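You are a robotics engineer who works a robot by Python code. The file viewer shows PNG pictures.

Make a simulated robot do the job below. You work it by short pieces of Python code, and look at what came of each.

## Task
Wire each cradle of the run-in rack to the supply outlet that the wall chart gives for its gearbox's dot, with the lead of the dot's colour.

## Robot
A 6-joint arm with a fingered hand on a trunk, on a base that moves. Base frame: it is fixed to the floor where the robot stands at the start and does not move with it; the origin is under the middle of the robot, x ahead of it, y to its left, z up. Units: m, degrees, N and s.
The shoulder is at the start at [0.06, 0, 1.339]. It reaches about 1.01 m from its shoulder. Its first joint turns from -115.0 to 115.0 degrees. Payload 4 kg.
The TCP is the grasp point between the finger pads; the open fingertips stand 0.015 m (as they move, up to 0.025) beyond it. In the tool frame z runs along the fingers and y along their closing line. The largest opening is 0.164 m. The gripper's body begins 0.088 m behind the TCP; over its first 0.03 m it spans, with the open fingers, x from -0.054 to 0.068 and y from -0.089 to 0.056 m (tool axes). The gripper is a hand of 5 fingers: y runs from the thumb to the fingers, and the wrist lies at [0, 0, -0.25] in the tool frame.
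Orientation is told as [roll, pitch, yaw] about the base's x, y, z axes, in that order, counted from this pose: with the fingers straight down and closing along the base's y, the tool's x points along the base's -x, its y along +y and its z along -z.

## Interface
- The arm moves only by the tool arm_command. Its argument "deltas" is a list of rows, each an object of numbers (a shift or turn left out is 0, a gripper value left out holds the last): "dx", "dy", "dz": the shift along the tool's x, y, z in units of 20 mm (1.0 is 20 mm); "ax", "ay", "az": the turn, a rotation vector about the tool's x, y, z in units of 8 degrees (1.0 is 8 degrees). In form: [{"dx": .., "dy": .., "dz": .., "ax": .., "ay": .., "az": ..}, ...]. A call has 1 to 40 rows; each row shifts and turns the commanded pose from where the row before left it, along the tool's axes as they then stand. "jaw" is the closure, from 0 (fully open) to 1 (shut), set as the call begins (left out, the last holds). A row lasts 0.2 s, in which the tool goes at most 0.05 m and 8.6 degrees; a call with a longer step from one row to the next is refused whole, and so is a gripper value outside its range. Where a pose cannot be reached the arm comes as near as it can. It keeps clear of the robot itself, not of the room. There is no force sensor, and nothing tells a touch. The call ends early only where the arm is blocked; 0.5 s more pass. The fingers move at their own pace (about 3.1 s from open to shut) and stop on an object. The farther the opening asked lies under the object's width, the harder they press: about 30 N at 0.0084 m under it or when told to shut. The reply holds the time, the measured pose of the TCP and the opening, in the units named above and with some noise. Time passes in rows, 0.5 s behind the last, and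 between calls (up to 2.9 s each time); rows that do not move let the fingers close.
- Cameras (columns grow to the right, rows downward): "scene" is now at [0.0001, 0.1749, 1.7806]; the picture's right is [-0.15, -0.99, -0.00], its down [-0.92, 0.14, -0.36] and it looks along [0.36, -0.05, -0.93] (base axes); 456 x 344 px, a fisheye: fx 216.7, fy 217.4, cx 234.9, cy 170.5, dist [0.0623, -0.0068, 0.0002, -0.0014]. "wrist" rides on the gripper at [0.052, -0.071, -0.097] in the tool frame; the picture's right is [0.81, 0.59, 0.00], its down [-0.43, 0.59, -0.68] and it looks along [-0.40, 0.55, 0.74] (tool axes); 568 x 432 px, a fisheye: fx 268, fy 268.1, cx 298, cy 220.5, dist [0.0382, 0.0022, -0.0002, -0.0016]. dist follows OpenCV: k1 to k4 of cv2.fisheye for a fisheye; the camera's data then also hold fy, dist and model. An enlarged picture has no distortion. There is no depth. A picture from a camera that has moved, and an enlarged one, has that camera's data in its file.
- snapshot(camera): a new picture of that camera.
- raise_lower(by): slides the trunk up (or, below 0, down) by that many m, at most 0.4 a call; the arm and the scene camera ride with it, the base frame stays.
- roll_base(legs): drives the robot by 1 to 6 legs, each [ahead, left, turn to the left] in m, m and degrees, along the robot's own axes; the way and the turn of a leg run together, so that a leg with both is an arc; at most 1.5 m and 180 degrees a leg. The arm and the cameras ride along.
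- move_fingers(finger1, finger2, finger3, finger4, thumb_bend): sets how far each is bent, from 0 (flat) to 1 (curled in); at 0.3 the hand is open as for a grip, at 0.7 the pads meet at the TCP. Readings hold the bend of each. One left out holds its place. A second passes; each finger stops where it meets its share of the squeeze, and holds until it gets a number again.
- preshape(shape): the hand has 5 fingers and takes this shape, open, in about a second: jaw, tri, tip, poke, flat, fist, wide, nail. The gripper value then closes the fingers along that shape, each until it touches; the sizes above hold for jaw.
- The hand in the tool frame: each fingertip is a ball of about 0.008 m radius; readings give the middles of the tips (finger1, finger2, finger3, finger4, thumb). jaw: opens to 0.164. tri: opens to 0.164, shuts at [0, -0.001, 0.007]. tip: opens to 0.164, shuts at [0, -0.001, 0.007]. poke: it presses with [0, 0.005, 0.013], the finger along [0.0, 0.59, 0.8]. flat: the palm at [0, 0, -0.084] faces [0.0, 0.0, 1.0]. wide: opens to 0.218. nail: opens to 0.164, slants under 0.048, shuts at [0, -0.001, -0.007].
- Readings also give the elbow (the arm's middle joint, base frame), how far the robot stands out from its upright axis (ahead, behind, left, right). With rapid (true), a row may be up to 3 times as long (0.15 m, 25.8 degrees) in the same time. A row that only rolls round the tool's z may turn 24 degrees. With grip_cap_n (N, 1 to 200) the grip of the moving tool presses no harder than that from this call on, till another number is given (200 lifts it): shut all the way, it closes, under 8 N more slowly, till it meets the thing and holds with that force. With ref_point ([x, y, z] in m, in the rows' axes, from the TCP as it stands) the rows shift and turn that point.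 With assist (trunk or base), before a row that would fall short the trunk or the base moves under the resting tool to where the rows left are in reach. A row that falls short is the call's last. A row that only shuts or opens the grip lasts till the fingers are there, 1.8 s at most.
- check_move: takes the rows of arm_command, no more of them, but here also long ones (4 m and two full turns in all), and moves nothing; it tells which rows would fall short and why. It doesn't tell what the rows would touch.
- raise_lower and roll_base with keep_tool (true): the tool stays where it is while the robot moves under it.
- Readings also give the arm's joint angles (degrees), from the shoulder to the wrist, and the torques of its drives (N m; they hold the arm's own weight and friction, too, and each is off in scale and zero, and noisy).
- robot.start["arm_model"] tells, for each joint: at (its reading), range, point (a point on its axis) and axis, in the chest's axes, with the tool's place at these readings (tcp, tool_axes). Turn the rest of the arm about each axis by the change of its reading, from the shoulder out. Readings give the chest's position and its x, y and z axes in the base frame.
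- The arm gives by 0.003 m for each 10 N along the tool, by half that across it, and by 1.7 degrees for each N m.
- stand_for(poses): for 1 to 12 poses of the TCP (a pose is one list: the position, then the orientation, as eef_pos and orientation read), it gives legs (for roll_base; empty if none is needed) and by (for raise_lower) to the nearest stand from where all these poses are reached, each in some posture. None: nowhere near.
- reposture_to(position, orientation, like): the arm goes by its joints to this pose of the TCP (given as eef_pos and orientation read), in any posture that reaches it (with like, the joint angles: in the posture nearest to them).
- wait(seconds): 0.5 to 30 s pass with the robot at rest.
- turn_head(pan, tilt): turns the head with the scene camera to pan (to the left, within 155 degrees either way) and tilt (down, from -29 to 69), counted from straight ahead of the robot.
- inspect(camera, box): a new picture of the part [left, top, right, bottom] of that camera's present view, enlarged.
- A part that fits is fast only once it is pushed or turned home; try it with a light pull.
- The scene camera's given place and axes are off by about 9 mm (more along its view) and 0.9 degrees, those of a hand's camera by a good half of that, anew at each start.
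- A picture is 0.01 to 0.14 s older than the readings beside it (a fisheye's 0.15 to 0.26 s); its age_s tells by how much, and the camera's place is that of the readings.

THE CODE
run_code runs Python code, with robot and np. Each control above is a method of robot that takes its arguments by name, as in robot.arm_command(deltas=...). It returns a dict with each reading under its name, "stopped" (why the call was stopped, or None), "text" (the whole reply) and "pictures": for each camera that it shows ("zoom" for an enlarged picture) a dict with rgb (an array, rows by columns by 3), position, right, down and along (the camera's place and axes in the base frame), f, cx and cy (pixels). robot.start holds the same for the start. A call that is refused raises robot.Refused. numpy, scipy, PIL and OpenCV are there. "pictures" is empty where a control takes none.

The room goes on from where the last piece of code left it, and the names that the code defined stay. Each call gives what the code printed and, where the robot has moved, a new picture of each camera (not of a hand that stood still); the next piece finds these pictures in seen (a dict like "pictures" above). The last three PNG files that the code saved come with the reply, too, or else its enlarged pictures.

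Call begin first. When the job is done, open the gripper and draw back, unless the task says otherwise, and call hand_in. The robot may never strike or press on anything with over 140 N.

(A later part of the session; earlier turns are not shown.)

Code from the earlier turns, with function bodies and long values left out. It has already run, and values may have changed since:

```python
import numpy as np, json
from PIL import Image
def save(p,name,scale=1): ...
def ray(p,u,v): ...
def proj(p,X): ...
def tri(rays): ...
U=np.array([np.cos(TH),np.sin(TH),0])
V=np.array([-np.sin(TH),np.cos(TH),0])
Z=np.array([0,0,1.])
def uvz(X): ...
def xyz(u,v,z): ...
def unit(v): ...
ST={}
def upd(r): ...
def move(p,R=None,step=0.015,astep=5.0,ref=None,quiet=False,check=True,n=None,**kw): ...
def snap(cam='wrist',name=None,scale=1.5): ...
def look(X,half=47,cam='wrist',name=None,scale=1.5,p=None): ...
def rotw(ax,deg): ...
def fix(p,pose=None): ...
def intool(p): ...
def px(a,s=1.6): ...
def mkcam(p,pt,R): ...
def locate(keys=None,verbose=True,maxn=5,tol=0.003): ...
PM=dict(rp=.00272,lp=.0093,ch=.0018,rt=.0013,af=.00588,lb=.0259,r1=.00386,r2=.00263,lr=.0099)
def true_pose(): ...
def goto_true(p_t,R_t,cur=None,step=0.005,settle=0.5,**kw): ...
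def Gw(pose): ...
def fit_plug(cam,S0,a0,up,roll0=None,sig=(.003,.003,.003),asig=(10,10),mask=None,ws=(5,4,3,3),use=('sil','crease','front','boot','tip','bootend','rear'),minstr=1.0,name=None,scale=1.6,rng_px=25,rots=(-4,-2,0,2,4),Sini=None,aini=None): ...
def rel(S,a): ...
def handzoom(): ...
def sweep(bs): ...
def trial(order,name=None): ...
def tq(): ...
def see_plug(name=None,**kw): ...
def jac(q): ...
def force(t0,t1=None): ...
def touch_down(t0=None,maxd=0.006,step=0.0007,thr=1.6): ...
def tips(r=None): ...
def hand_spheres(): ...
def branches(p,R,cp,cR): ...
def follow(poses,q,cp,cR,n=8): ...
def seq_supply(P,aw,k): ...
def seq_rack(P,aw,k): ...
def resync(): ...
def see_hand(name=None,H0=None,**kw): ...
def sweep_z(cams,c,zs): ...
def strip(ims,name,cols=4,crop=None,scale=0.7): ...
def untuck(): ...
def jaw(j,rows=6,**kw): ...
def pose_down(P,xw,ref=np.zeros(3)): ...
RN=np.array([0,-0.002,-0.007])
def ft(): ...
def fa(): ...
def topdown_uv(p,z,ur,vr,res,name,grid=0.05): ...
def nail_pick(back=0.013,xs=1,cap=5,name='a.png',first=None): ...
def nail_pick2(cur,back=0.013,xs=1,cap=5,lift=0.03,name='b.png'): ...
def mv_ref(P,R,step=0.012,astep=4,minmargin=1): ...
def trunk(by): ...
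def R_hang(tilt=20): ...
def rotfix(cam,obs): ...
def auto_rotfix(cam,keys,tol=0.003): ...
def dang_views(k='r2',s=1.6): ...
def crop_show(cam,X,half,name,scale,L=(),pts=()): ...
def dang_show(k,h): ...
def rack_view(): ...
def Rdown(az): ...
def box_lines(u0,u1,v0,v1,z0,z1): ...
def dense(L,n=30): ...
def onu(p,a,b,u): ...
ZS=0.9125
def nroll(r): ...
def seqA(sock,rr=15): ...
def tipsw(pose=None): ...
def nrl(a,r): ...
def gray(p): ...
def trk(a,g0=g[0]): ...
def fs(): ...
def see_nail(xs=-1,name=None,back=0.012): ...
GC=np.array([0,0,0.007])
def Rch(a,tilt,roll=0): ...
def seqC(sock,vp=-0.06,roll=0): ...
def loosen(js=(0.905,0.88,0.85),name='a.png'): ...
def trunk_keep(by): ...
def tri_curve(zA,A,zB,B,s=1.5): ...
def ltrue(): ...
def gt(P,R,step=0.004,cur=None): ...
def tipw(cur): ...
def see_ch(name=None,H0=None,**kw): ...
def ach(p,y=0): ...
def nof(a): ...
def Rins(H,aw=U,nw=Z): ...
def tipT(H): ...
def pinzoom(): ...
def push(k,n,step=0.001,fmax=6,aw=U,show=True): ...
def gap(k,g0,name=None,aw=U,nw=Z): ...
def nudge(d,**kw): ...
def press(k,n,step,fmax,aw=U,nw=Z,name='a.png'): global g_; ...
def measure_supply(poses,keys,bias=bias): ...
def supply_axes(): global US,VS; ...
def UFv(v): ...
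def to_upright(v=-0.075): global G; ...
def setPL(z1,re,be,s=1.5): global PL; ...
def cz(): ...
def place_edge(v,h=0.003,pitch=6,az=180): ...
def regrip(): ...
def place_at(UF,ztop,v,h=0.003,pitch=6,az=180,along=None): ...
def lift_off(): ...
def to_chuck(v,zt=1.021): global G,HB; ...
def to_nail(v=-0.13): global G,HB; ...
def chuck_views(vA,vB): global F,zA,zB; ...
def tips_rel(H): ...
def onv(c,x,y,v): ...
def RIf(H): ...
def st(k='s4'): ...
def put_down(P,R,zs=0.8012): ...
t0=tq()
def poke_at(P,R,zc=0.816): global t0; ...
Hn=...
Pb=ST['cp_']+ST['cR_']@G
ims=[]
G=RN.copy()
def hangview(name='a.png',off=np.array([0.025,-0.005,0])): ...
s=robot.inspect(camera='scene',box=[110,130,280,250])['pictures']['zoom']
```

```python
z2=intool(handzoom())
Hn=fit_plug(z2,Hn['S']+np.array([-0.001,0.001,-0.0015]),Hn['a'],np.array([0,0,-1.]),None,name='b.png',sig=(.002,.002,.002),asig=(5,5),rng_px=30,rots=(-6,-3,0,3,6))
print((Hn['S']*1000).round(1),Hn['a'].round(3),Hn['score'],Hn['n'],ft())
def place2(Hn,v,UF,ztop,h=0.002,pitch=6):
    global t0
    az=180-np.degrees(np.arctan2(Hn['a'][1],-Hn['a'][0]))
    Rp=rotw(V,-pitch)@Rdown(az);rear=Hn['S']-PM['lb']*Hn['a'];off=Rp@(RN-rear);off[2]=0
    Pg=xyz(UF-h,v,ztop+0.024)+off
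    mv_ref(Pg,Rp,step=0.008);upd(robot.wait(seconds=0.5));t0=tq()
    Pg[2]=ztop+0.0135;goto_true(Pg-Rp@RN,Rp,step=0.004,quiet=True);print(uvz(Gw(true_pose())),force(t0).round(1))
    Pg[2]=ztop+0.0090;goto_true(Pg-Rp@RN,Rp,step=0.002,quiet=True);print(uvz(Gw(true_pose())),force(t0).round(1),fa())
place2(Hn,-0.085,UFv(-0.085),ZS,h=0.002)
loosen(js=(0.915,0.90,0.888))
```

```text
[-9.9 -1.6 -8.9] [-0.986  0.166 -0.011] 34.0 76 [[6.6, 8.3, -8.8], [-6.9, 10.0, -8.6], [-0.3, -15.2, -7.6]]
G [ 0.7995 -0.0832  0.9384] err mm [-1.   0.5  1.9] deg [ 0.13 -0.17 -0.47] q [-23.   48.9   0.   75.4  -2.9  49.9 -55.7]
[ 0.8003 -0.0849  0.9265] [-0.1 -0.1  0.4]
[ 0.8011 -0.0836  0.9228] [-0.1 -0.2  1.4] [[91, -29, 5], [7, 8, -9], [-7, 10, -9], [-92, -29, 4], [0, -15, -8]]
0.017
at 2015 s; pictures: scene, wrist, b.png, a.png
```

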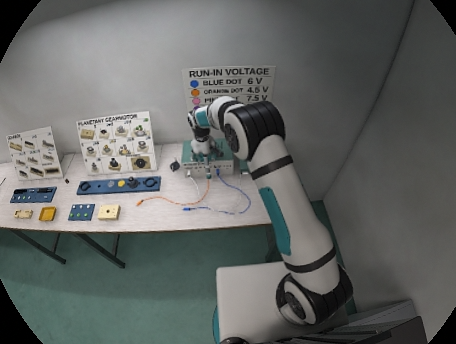

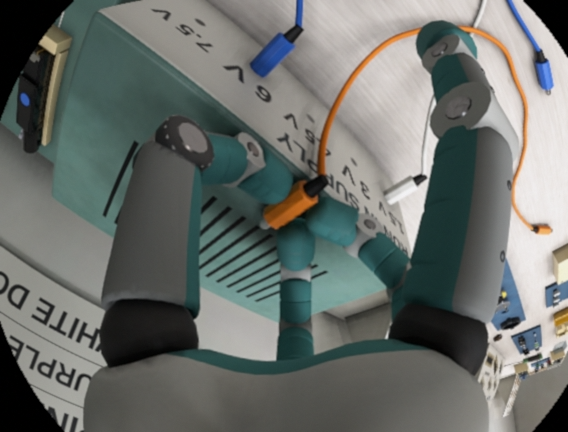

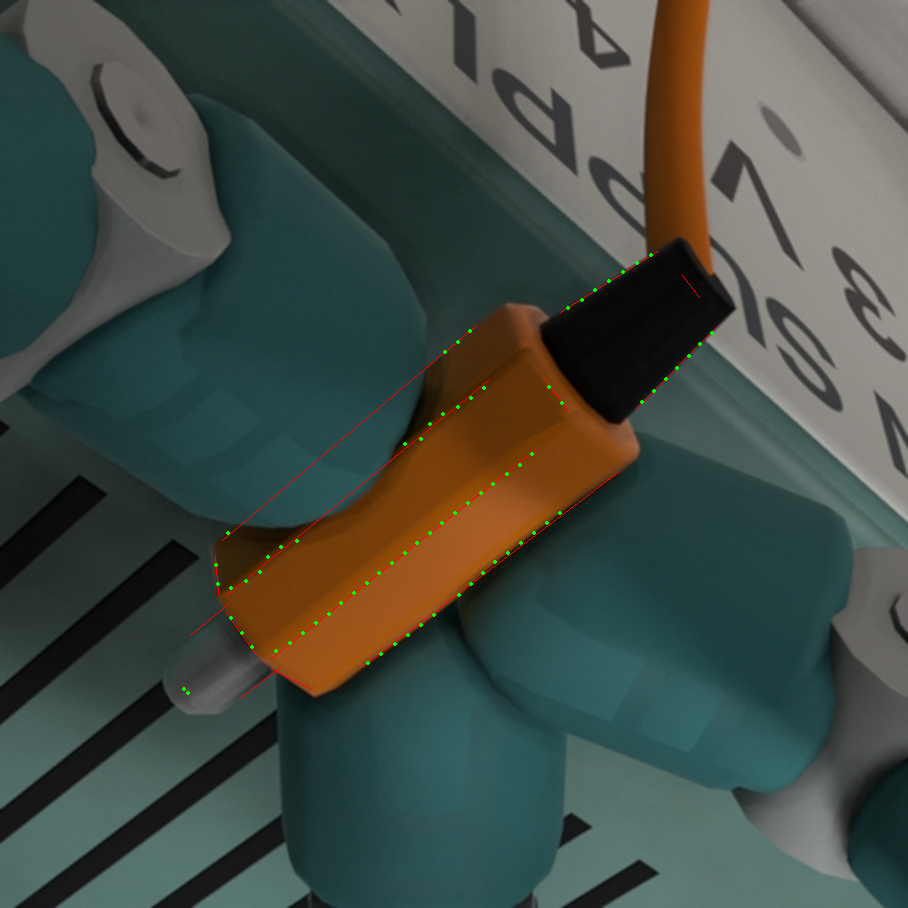

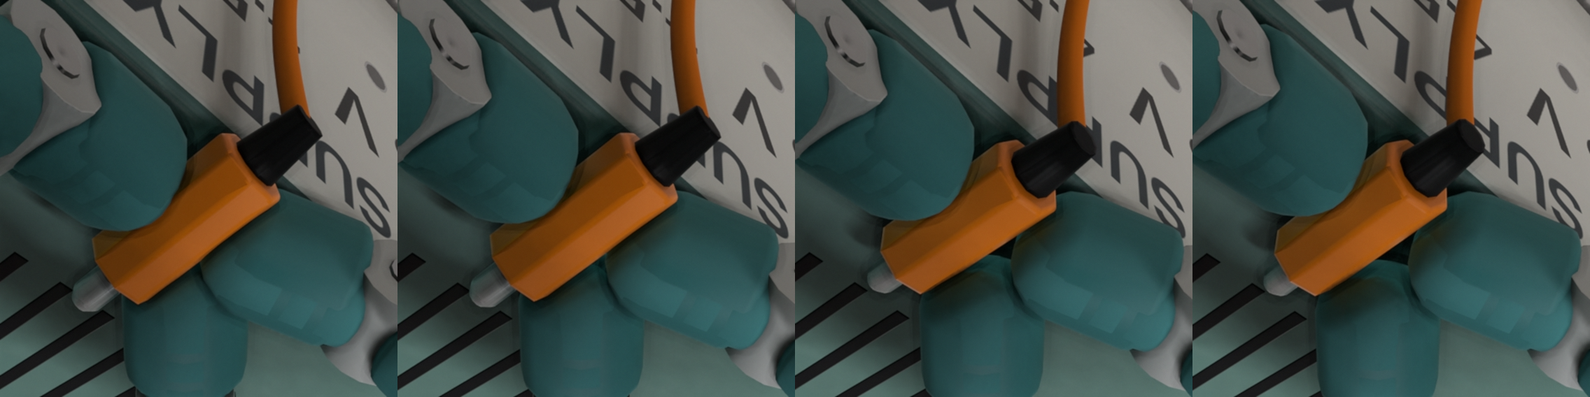

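```python
ims=[]
for j in (0.875,0.86):
    jaw(j,4);upd(robot.wait(seconds=1));ims.append(handzoom())
strip(ims,'a.png',scale=1)
```

```text
at 2019 s; pictures: scene, wrist
```

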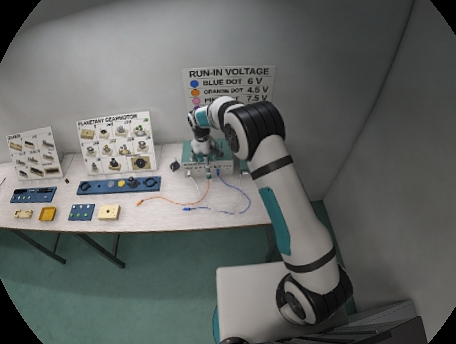

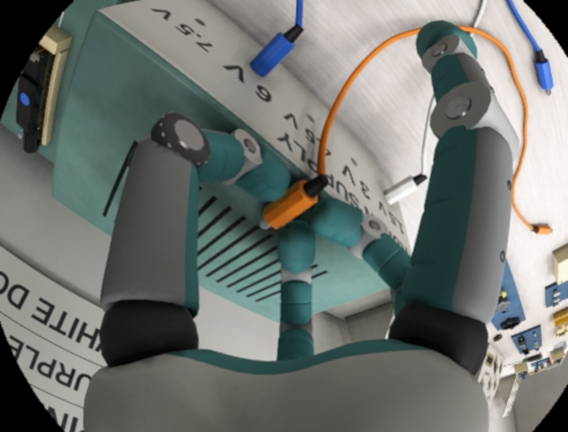

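```python
pc=locate();z=mkcam(handzoom(),*pc['tool'])
a0=unit(U-0.25*Z);F=fit_plug(z,xyz(0.812,-0.085,0.919),a0,Z,None,name='a.png',sig=(.003,.002,.003),asig=(10,8),rng_px=40,rots=(-9,-6,-3,0,3,6,9))
print(uvz(F['S']),uvz(F['a']),'rear',uvz(F['S']-0.0259*F['a']),F['score'],F['n'],fa())
save(handzoom(),'b.png',1.5)
```

```text
locate ['s2', 's3', 's5'] corr mm [-1.63 -0.54 -0.63] deg [-0.006  0.015  0.039] res 0.8
[ 0.8124 -0.0835  0.9166] [ 0.9841  0.0964 -0.149 ] rear [ 0.787  -0.086   0.9205] 28.7 65 [[90, -29, 3], [9, 13, -8], [-10, 15, -8], [-92, -30, 4], [0, -19, -8]]
at 2019 s; pictures: a.png, b.png
```

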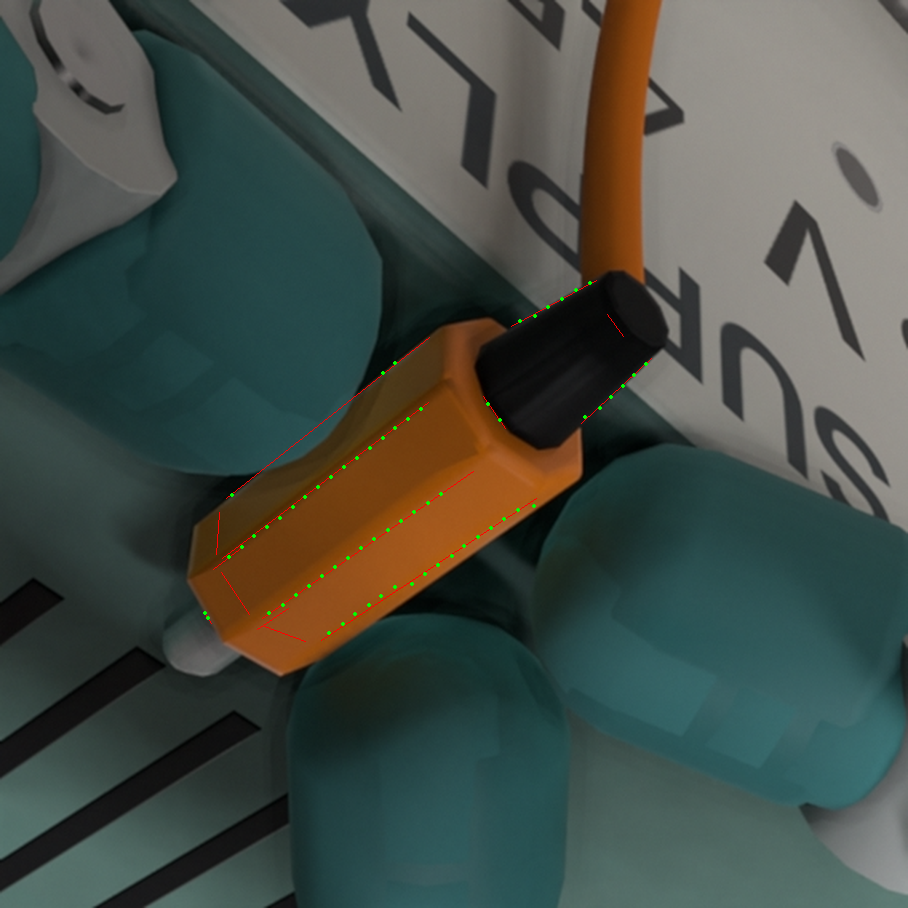

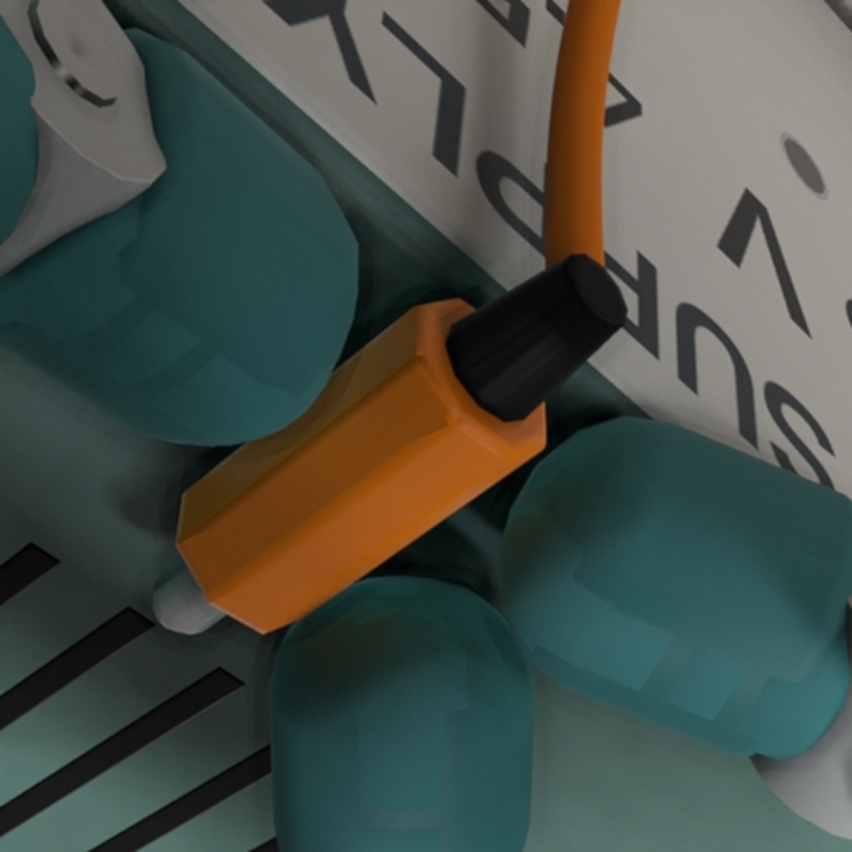

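```python
jaw(0.84,4);lift_off()
save(handzoom(),'c.png',1.2)
PL=dict(S=xyz(0.813,-0.084,0.9185),a=unit(U-0.25*Z),roll=None)
to_chuck(-0.03)
upd(robot.wait(seconds=0.6))
pc=locate(); zA=mkcam(look(PL['S']-0.03*U-0.005*Z,55,p=pc,name='a.png'),*pc['tool'])
mv_ref(xyz(0.735,-0.09,0.965),Rch(U,40),step=0.01)
upd(robot.wait(seconds=0.6))
pc=locate(); zB=mkcam(look(PL['S']-0.03*U-0.005*Z,70,p=pc,name='b.png'),*pc['tool'])
```

```text
G [ 0.7191 -0.0308  1.0021] err mm [-0.9 -0.8  2.1] deg [-0.16 -0.15 -0.2 ] q [-29.5  39.5   0.   81.6   0.   58.6 -60.6]
G [ 0.7171 -0.0301  1.002 ] err mm [-2.9 -0.1  2. ] deg [-0.09  0.03 -0.3 ] q [-40.2  25.5   0.  115.7 -87.2  27.2 -62.3]
trunk 1.024 [array([-2.2, -0.6,  3. ]), array([-0.3, -0.2, -0.3])] [-40.3  10.9   0.  110.6 -55.7  33.9 -98.6] [ 0.2553 -0.2646  1.3626]
locate ['s2', 's5'] corr mm [-0.13 -1.21 -0.2 ] deg [-0.034  0.017  0.026] res 0.6
G [ 0.7357 -0.0895  0.9638] err mm [ 0.7  0.5 -1.2] deg [0.42 0.28 0.2 ] q [-33.8  10.7   0.  119.7 -79.7  25.  -78.3]
locate ['s2', 's3', 's5'] corr mm [ 0.   -1.18  0.2 ] deg [-0.038  0.012  0.039] res 0.7
at 2042 s; pictures: scene, wrist, c.png, a.png, b.png
```

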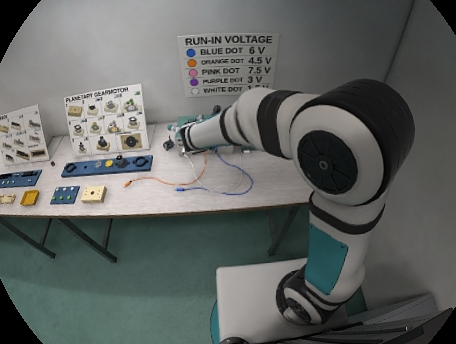

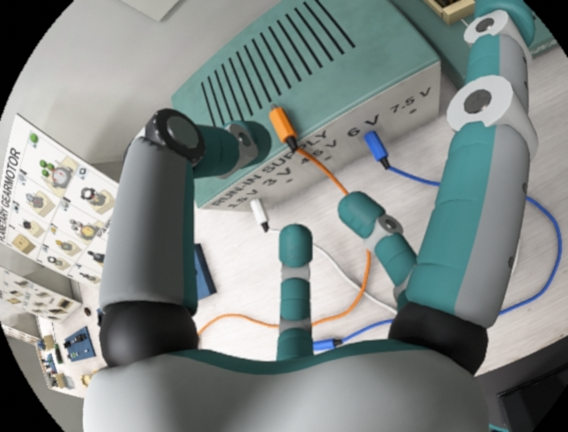

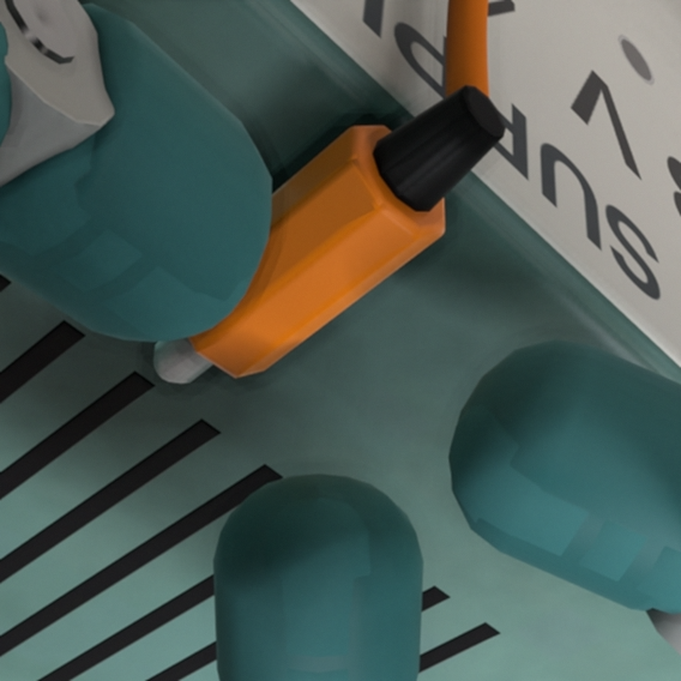

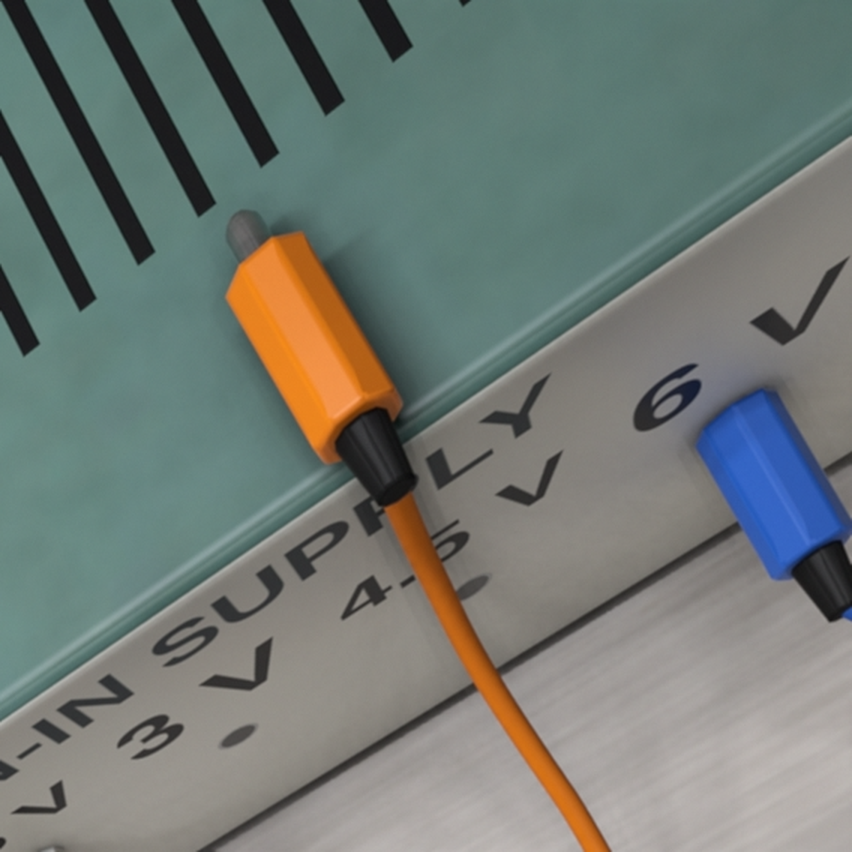

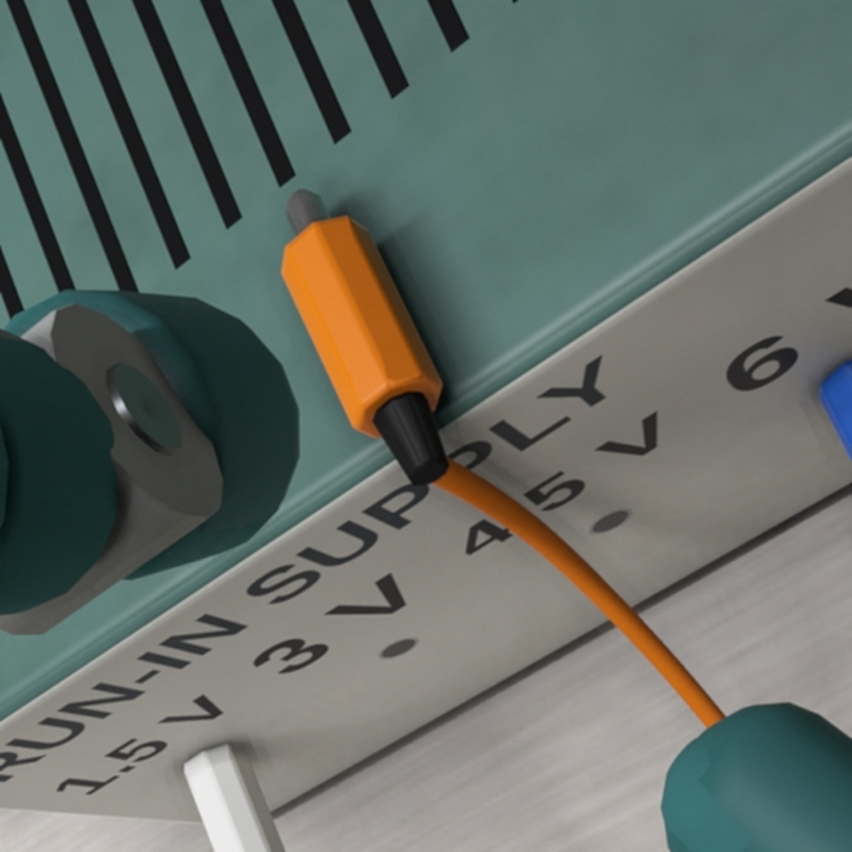

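```python
def tri2(a,b,s=1.5):
    r=tri([ray(zA,*px(a,s)),ray(zB,*px(b,s))]);print((uvz(r[0])*1000).round(1),round(r[1][0]*1000,2));return r[0]
Tp=tri2((243,226),(304,205));Be=tri2((397,488),(430,469))
aP=unit(Tp-Be);print(uvz(aP),np.linalg.norm(Tp-Be))
cord=tri_curve(zA,[(402,510),(418,550),(445,608),(485,680),(540,760),(595,845)],zB,[(440,472),(480,495),(520,523),(570,566),(620,615),(670,670),(712,720)])
Fs=[]
for z_ in (zA,zB):
    F=fit_plug(z_,Be+0.0358*aP,aP,Z,None,sig=(.001,.0005,.001),asig=(3,3),rng_px=20);print(uvz(F['S']),uvz(F['a']),'rear',uvz(F['S']-0.0259*F['a']),F['score'],F['n']);Fs.append(F)
```

```text
[822.2 -84.4 919.1] 0.01
[779.1 -85.6 919. ] 0.15
[0.9996 0.028  0.0024] 0.043173267866953566
(402, 510) [459. 483.] [780.7 -85.1 908.3] 0.01
(418, 550) [501. 510.] [780.6 -84.7 893.5] 0.02
(445, 608) [556. 554.] [777.8 -84.4 874.9] 0.01
(485, 680) [619. 614.] [770.6 -84.8 855.4] 0.03
(540, 760) [685. 688.] [757.4 -86.6 841.7] 0.02
(595, 845) [712. 720.] [744.1 -88.6 845.4] 5.2
[ 0.8146 -0.0843  0.919 ] [ 0.9996  0.0264 -0.0055] rear [ 0.7887 -0.085   0.9191] 40.7 59
[ 0.8145 -0.0844  0.9192] [ 0.9995  0.0301 -0.0129] rear [ 0.7887 -0.0852  0.9196] 33.7 58
at 2042 s; pictures: none, as the robot has not moved
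```

```python
jaw(0.66,4,grip_cap_n=200)
S0=(Fs[0]['S']+Fs[1]['S'])/2;aP=unit([Fs[0]['a'][0],Fs[0]['a'][1],0]);RC=Rch(aP,40)
TH=np.array(ST['r']['fingertips'][4]);print(TH);TH[0]=0
G=TH.copy();Pt=S0-0.013*aP;Pt[2]=0.9250+0.008+0.005
mv_ref(Pt-0.02*aP+0.008*Z,RC,step=0.008)
cur=gt(Pt,RC,step=0.005)
if abs((Gw(cur)-Pt)@V)>0.0007: cur=gt(Pt,RC,step=0.005,cur=cur)
print(tipw(cur))
t0=tq();ims=[handzoom()]
for i in range(10):
    nudge(-0.001*Z);F_=force(t0);cur=ltrue();print((uvz(Gw(cur))*1000).round(1),F_.round(1),(tq()-t0)[[1,3]].round(2),fa()[4])
    if F_[2]>1.8 and Gw(cur)[2]<0.9335: break
ims.append(handzoom());strip(ims,'a.png')
```

```text
[-0.0004 -0.0364  0.006 ]
G [ 0.7824 -0.0848  0.9453] err mm [ 0.8  0.4 -0.7] deg [0.   0.   0.09] q [-32.1  18.2   0.  117.8 -94.8  22.7 -64.4]
ring [801.1 -84.6 938.4] want [801.6 -84.7 938. ]
[[760.6, -107.5, 888.2], [759.5, -65.0, 886.9], [801.1, -84.2, 938.4]]
[801.1 -84.6 938.3] [-0.5  0.1  0.3] [ 0.38 -0.01] [0, -36, 6]
[800.8 -84.8 937.4] [-0.2  0.3  0.2] [0.54 0.19] [0, -36, 6]
[800.9 -83.8 934.4] [ 0.   0.2 -0.1] [ 0.13 -0.01] [0, -36, 6]
[800.8 -83.9 934.5] [-0.3  0.2  0.2] [0.48 0.13] [0, -36, 6]
[801.2 -83.4 933.1] [-0.4 -0.   0.1] [-0.05 -0.13] [0, -36, 6]
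[801.8 -83.2 931.7] [-0.2  0.3  0.2] [0.25 0.15] [0, -36, 6]
[801.3 -84.4 932.4] [-0.2  0.3  0. ] [0.25 0.  ] [0, -36, 6]
[801.  -84.1 930.7] [ 2.   0.5 -1. ] [-0.61  0.15] [0, -36, 6]
[800.7 -84.2 930.7] [ 0.2 -0.  -0.1] [-0.11 -0.16] [0, -36, 6]
[800.7 -83.9 928.9] [0.2 0.3 0. ] [0.21 0.28] [0, -36, 6]
at 2053 s; pictures: scene, wrist, a.png
```

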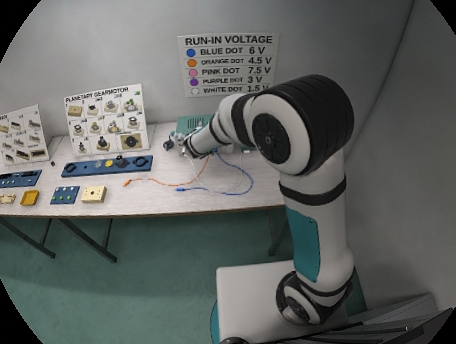

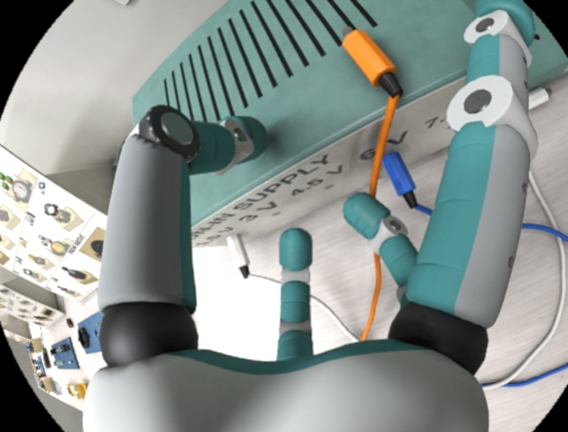

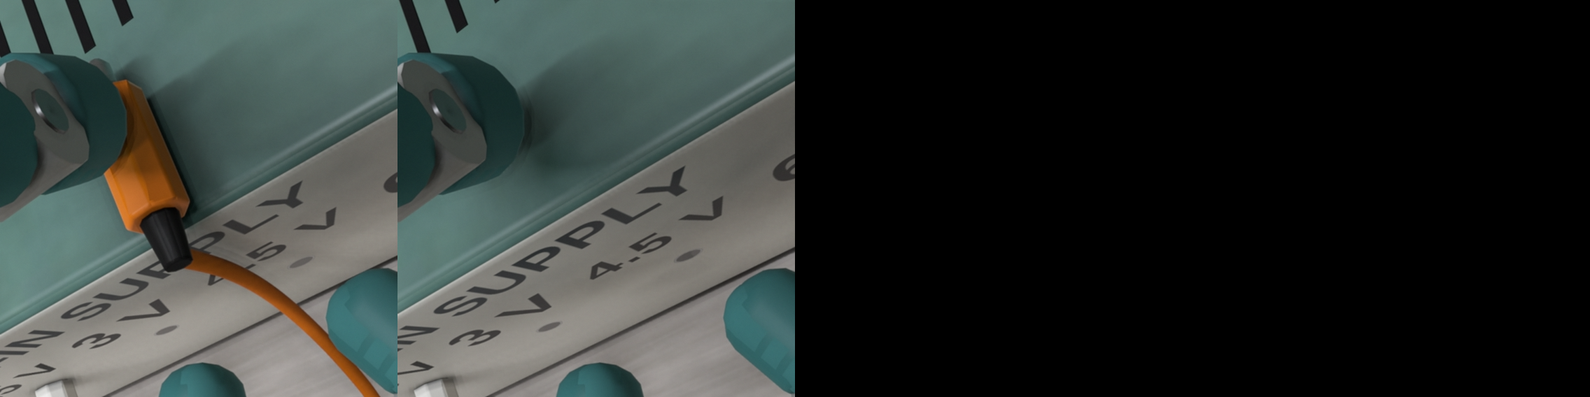

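```python
move(ST['cp_']-0.015*U+0.012*Z,step=0.005,quiet=True)
G=GC.copy()
PL=dict(S=xyz(0.813,-0.142,0.9185),a=U.copy(),roll=None)
def two_views(vA,vB):
    global zA,zB
    mv_ref(xyz(0.725,vA,0.985),Rch(U,42),step=0.012);upd(robot.wait(seconds=0.6))
    pc=locate(); zA=mkcam(look(PL['S']-0.03*U-0.01*Z,55,p=pc,name='a.png'),*pc['tool'])
    mv_ref(xyz(0.735,vB,0.965),Rch(U,40),step=0.012);upd(robot.wait(seconds=0.6))
    pc=locate(); zB=mkcam(look(PL['S']-0.03*U-0.01*Z,70,p=pc,name='b.png'),*pc['tool'])
two_views(-0.085,-0.142)
```

```text
G [ 0.7245 -0.0845  0.9843] err mm [-0.4  0.4 -0.7] deg [0.44 0.06 0.3 ] q [-34.6   7.8   0.  118.8 -67.2  26.2 -90.6]
locate ['s2', 's3', 's5'] corr mm [-0.72 -1.6  -0.17] deg [-0.062  0.037  0.097] res 1.5
G [ 0.7344 -0.143   0.963 ] err mm [-0.5 -1.  -2. ] deg [0.26 0.44 0.2 ] q [-27.7   7.    0.  124.6 -83.9  20.3 -77.9]
locate ['s2', 's3', 's5', 'r1'] corr mm [ 0.21 -1.36 -0.51] deg [-0.055  0.002  0.11 ] res 1.2
at 2059 s; pictures: scene, wrist, a.png, b.png
```

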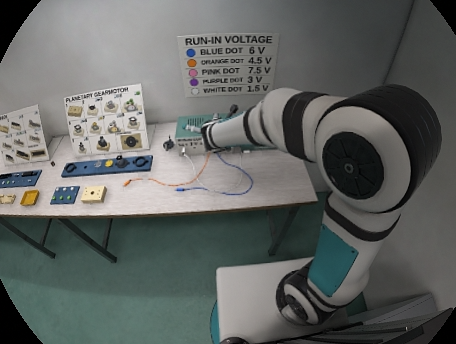

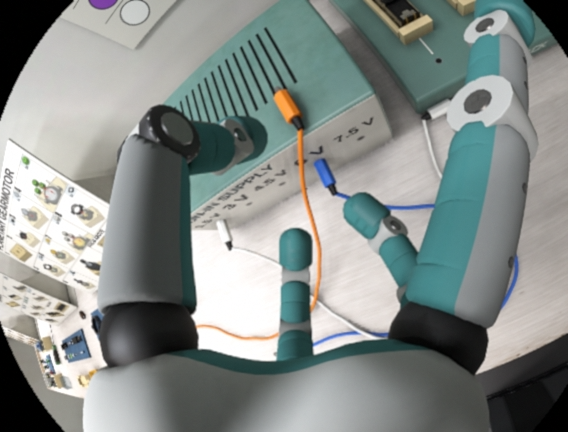

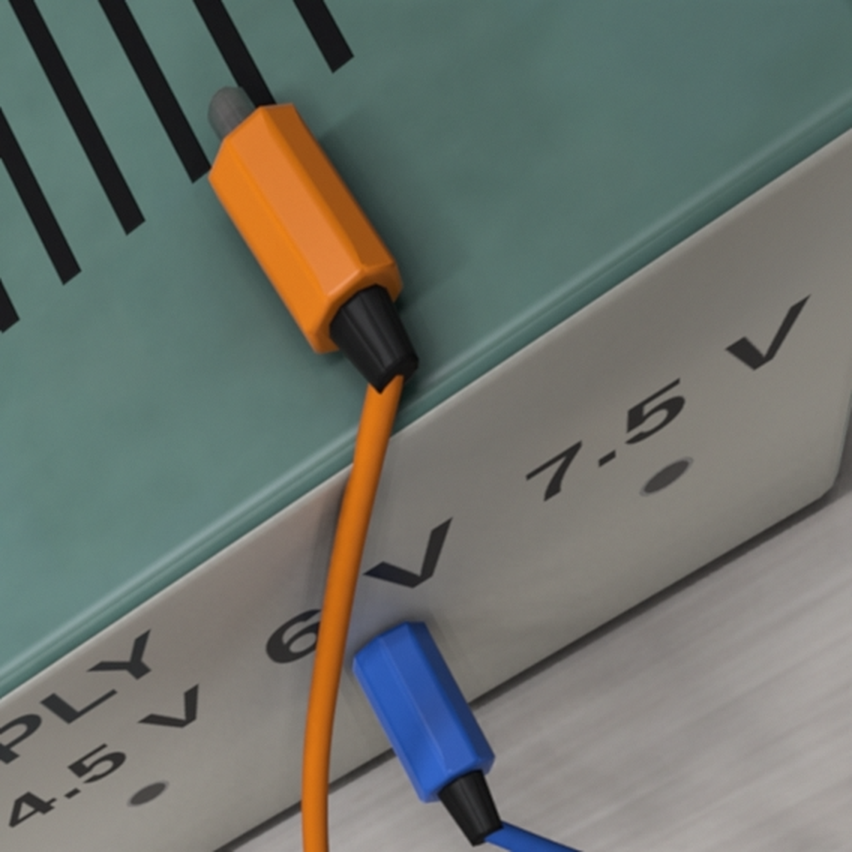

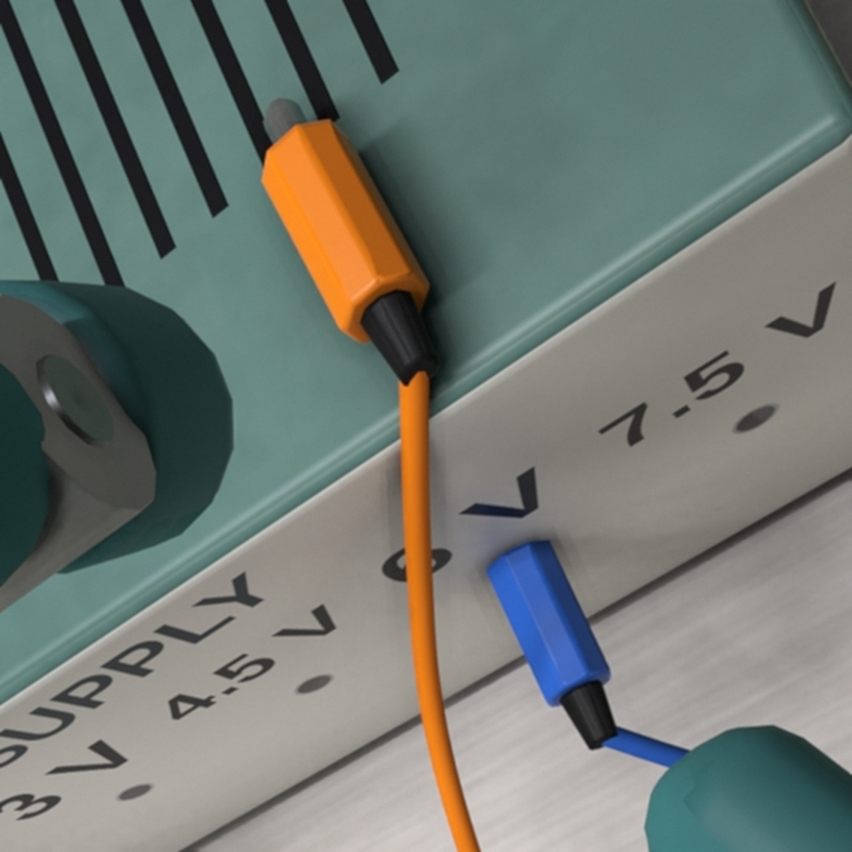

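```python
Tp=tri2((228,102),(283,113));Be=tri2((400,373),(420,368))
aP=unit(Tp-Be);print(uvz(aP),np.linalg.norm(Tp-Be))
cord=tri_curve(zA,[(384,398),(372,450),(352,530),(335,610),(322,700),(315,780),(315,845)],zB,[(414,380),(414,440),(417,520),(422,610),(432,700),(447,780),(468,850)])
```

```text
[ 831.7 -147.6  920. ] 0.08
[ 788.6 -150.   919.6] 0.16
[0.9984 0.0564 0.009 ] 0.043129348326116555
(384, 398) [414. 389.] [ 788.4 -147.4  916.8] 0.01
(372, 450) [414. 431.] [ 786.1 -143.7  912. ] 0.02
(352, 530) [416. 492.] [ 783.2 -137.5  902.3] 0.02
(335, 610) [419. 555.] [ 779.3 -130.9  892.3] 0.01
(322, 700) [424. 628.] [ 773.1 -123.5  881.8] 0.02
(315, 780) [431. 695.] [ 766.4 -116.8  872.4] 0.03
(315, 845) [441. 751.] [ 759.6 -111.8  864.9] 0.05
at 2059 s; pictures: none, as the robot has not moved
```

```python
PL=dict(S=Be+0.0358*aP,a=unit([aP[0],aP[1],0]),roll=None);PL['S'][2]=0.9187;ZP=0.9187
to_nail(-0.13)
cur=nail_pick(back=0.012,xs=-1)
nail_pick2(cur,back=0.012,xs=-1,lift=0.025)
```

```text
G [ 0.721  -0.1289  0.9989] err mm [ 1.   1.1 -1. ] deg [0.35 0.09 0.  ] q [ -29.3    3.3    0.   120.4  -53.6   24.6 -107.5]
trunk 1.168 [array([ 0.5, -1.1, -0.7]), array([0.3, 0.1, 0. ])] [ -29.2   18.7    0.   125.6 -105.2   20.3  -52.3] [ 0.3067 -0.2607  1.4889]
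G [ 0.7202 -0.1297  0.9998] err mm [ 0.2  0.3 -0.2] deg [-0.09  0.03  0.  ] q [-20.9  32.    0.   91.   -0.1  56.8 -69.5]
G [ 0.812  -0.1487  0.9546] err mm [-0.4 -0.1  0.9] deg [-0.26  0.18  0.27] q [-16.7  49.5   0.   70.3  -0.3  60.2 -77. ]
plug [ 0.8247 -0.1462  0.9187] [ 0.9982  0.0592 -0.0015] score 43.0 85 [ 0.36  0.31 -1.62] [-0.1 -0.2]
plug [ 0.8256 -0.1465  0.9187] [ 0.9976  0.0697 -0.0051] score 49.3 80 [0.28 1.04 0.97] [-0.3 -0.6]
G [ 0.8133 -0.1464  0.9226] err mm [ 0.6  1.3 -0.3] deg [-0.14  0.02  0.26] q [-16.7  52.    0.   70.8   0.2  57.1 -77.7]
1.0 cmd z 0.9218 [ 0.8139 -0.1468  0.9218] [ 0.3 -0.   0. ] [0.49 0.05 0.08]
2.0 cmd z 0.9208 [ 0.8129 -0.1469  0.9219] [-0.4 -0.2  0.6] [ 0.42  0.02 -0.11]
3.0 cmd z 0.9198 [ 0.8142 -0.1467  0.9214] [-0.1  0.1  0.4] [ 0.32 -0.02 -0.01]
4.0 cmd z 0.9188 [ 0.8142 -0.1467  0.9211] [-0.7 -0.2  3.2] [ 2.35  0.01 -0.17]
0.0129 [[7.9, 11.6, -8.1], [-8.6, 11.0, -7.8], [-0.5, -14.8, -8.2]] [ 2.7 -0.6  4. ]
G [ 0.8136 -0.1472  0.9434] err mm [ 0.9  0.5 -0.5] deg [-0.14  0.02  0.26] q [-16.7  50.4   0.   70.4   0.2  59.1 -77.7]
0.0114 [[7.9, 11.7, -7.5], [-7.2, 10.2, -7.8], [0.1, -13.6, -8.5]]
at 2086 s; pictures: scene, wrist, a.png, b.png
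```

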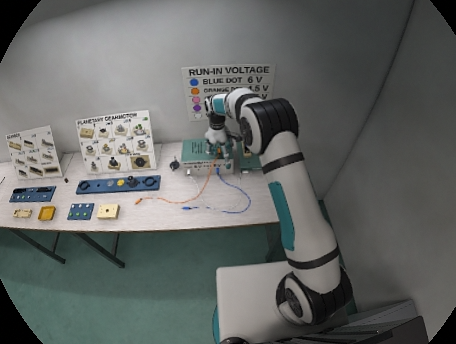

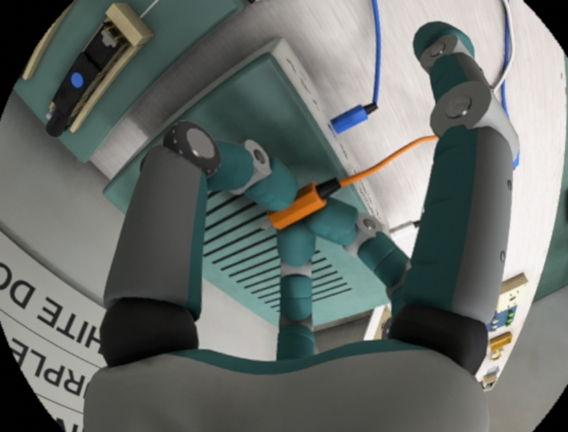

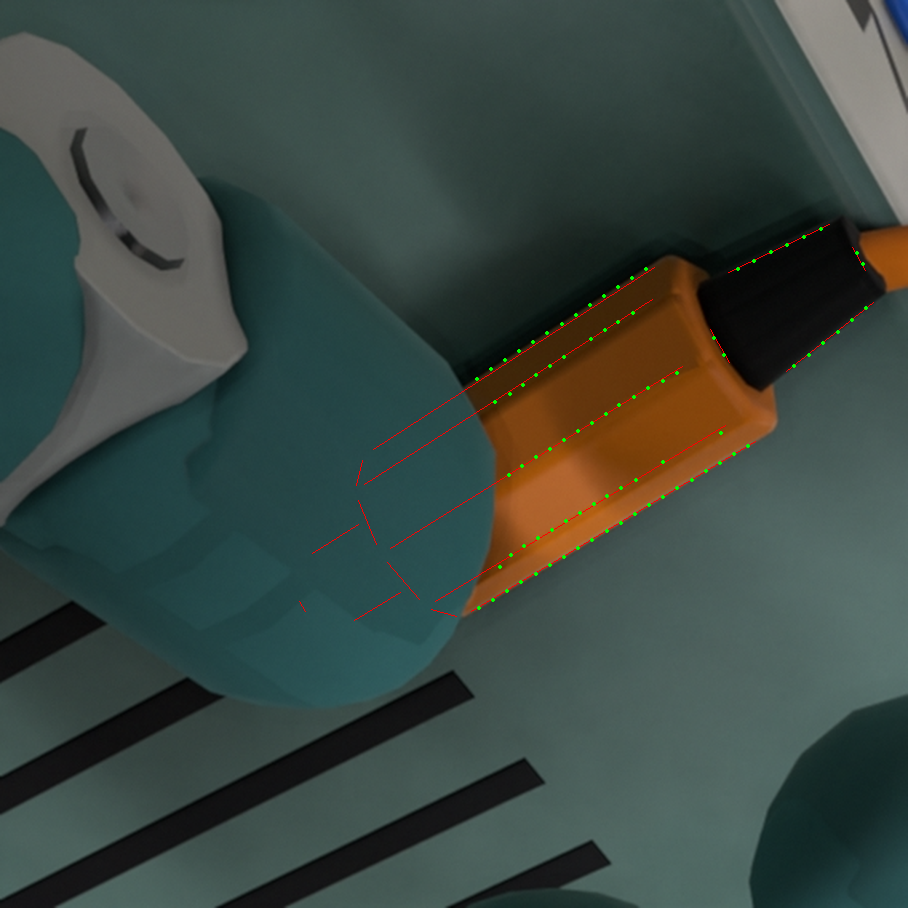

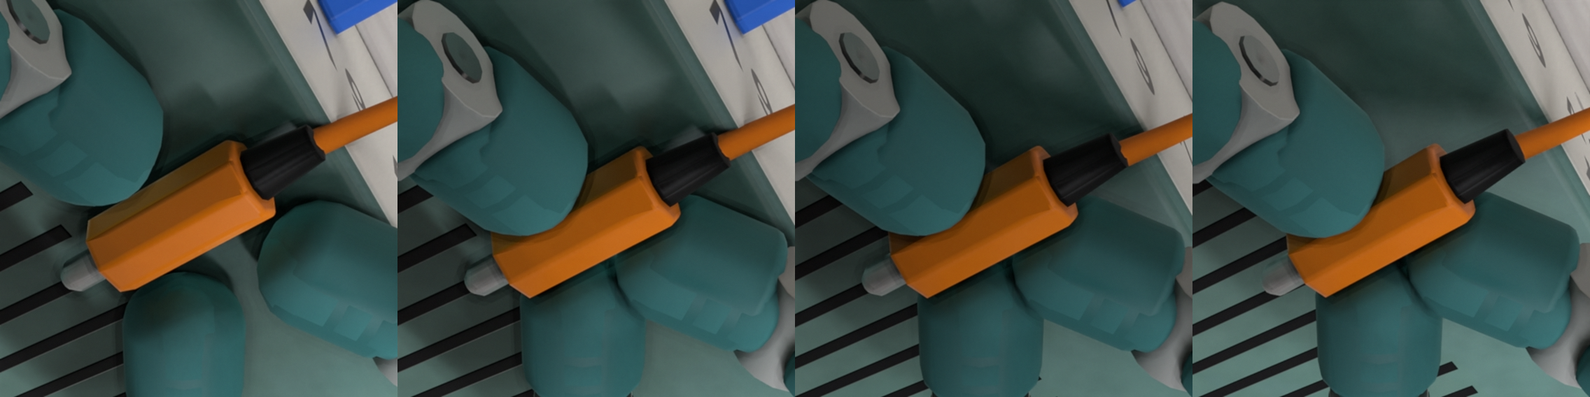

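```python
mv_ref(xyz(0.75,-0.17,0.945),Rdown(180),step=0.012)
mv_ref(xyz(0.66,-0.24,0.89),Rdown(170),step=0.012)
mv_ref(xyz(0.59,-0.36,0.86),Rdown(160),step=0.012)
mv_ref(xyz(0.585,-0.44,0.85),Rdown(160),step=0.012);upd(robot.wait(seconds=0.5))
def scz(name='b.png',box=[130,130,320,250],sc=1.6):
    s=robot.inspect(camera='scene',box=box)['pictures']['zoom'];save(s,name,sc);return s
s=scz()
```

```text
G [ 0.7511 -0.1704  0.9461] err mm [ 1.1 -0.4  1.1] deg [0.03 0.09 0.3 ] q [-16.3  40.2   0.   88.3  -0.1  51.4 -74.3]
G [ 0.6627 -0.2383  0.8915] err mm [2.7 1.6 1.5] deg [-0.16  0.32  0.5 ] q [-11.5  33.7   0.  110.5  -0.3  36.  -69.1]
G [ 0.5911 -0.36    0.8608] err mm [ 1.  -0.   0.8] deg [-0.01  0.14  0.2 ] q [  3.2  29.9   0.  124.8   0.   25.4 -73.8]
G [ 0.5864 -0.4399  0.8487] err mm [ 1.4  0.1 -1.3] deg [0.05 0.22 0.2 ] q [ 13.9  32.4   0.  122.9  -0.1  24.8 -84.4]
at 2097 s; pictures: scene, wrist, b.png
```

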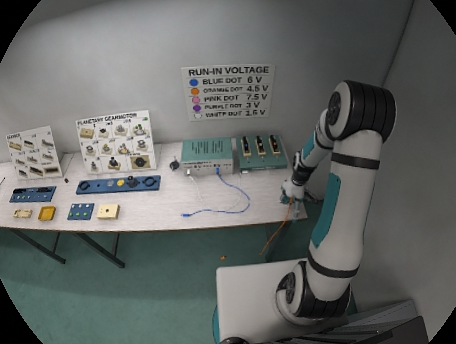

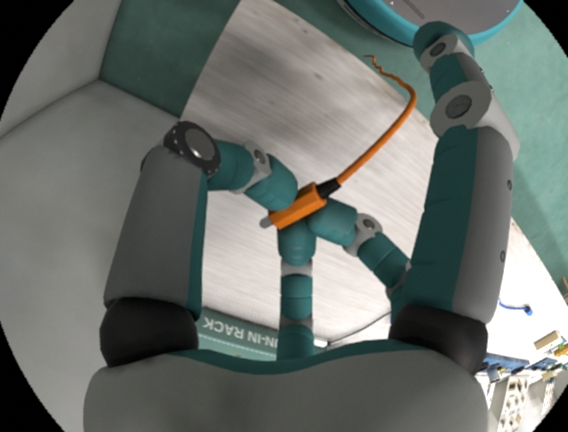

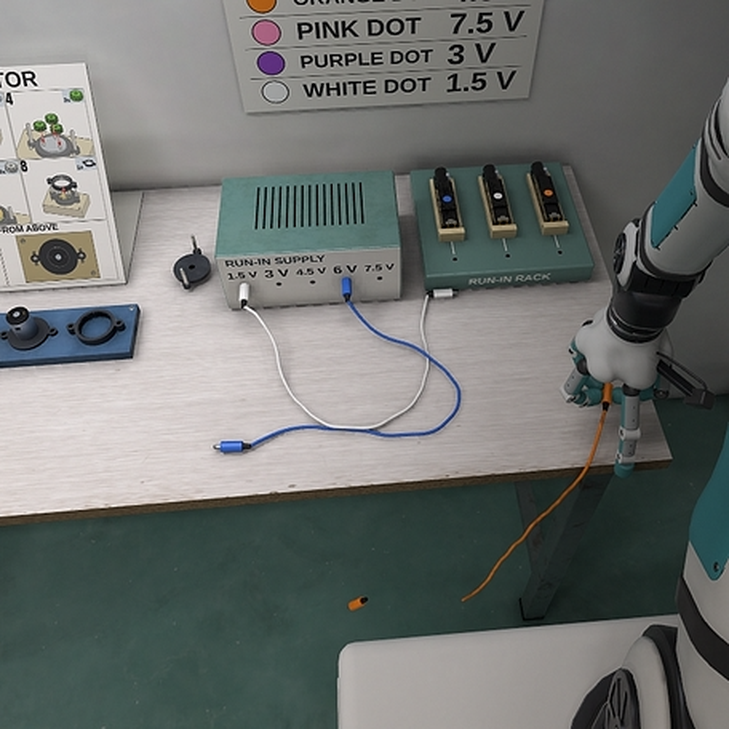

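```python
upd(robot.wait(seconds=4))
s=scz('a.png',box=[190,190,320,290])
upd(robot.wait(seconds=4))
s=scz('b.png',box=[190,190,320,290])
```

```text
at 2109 s; pictures: scene, wrist, a.png, b.png
```

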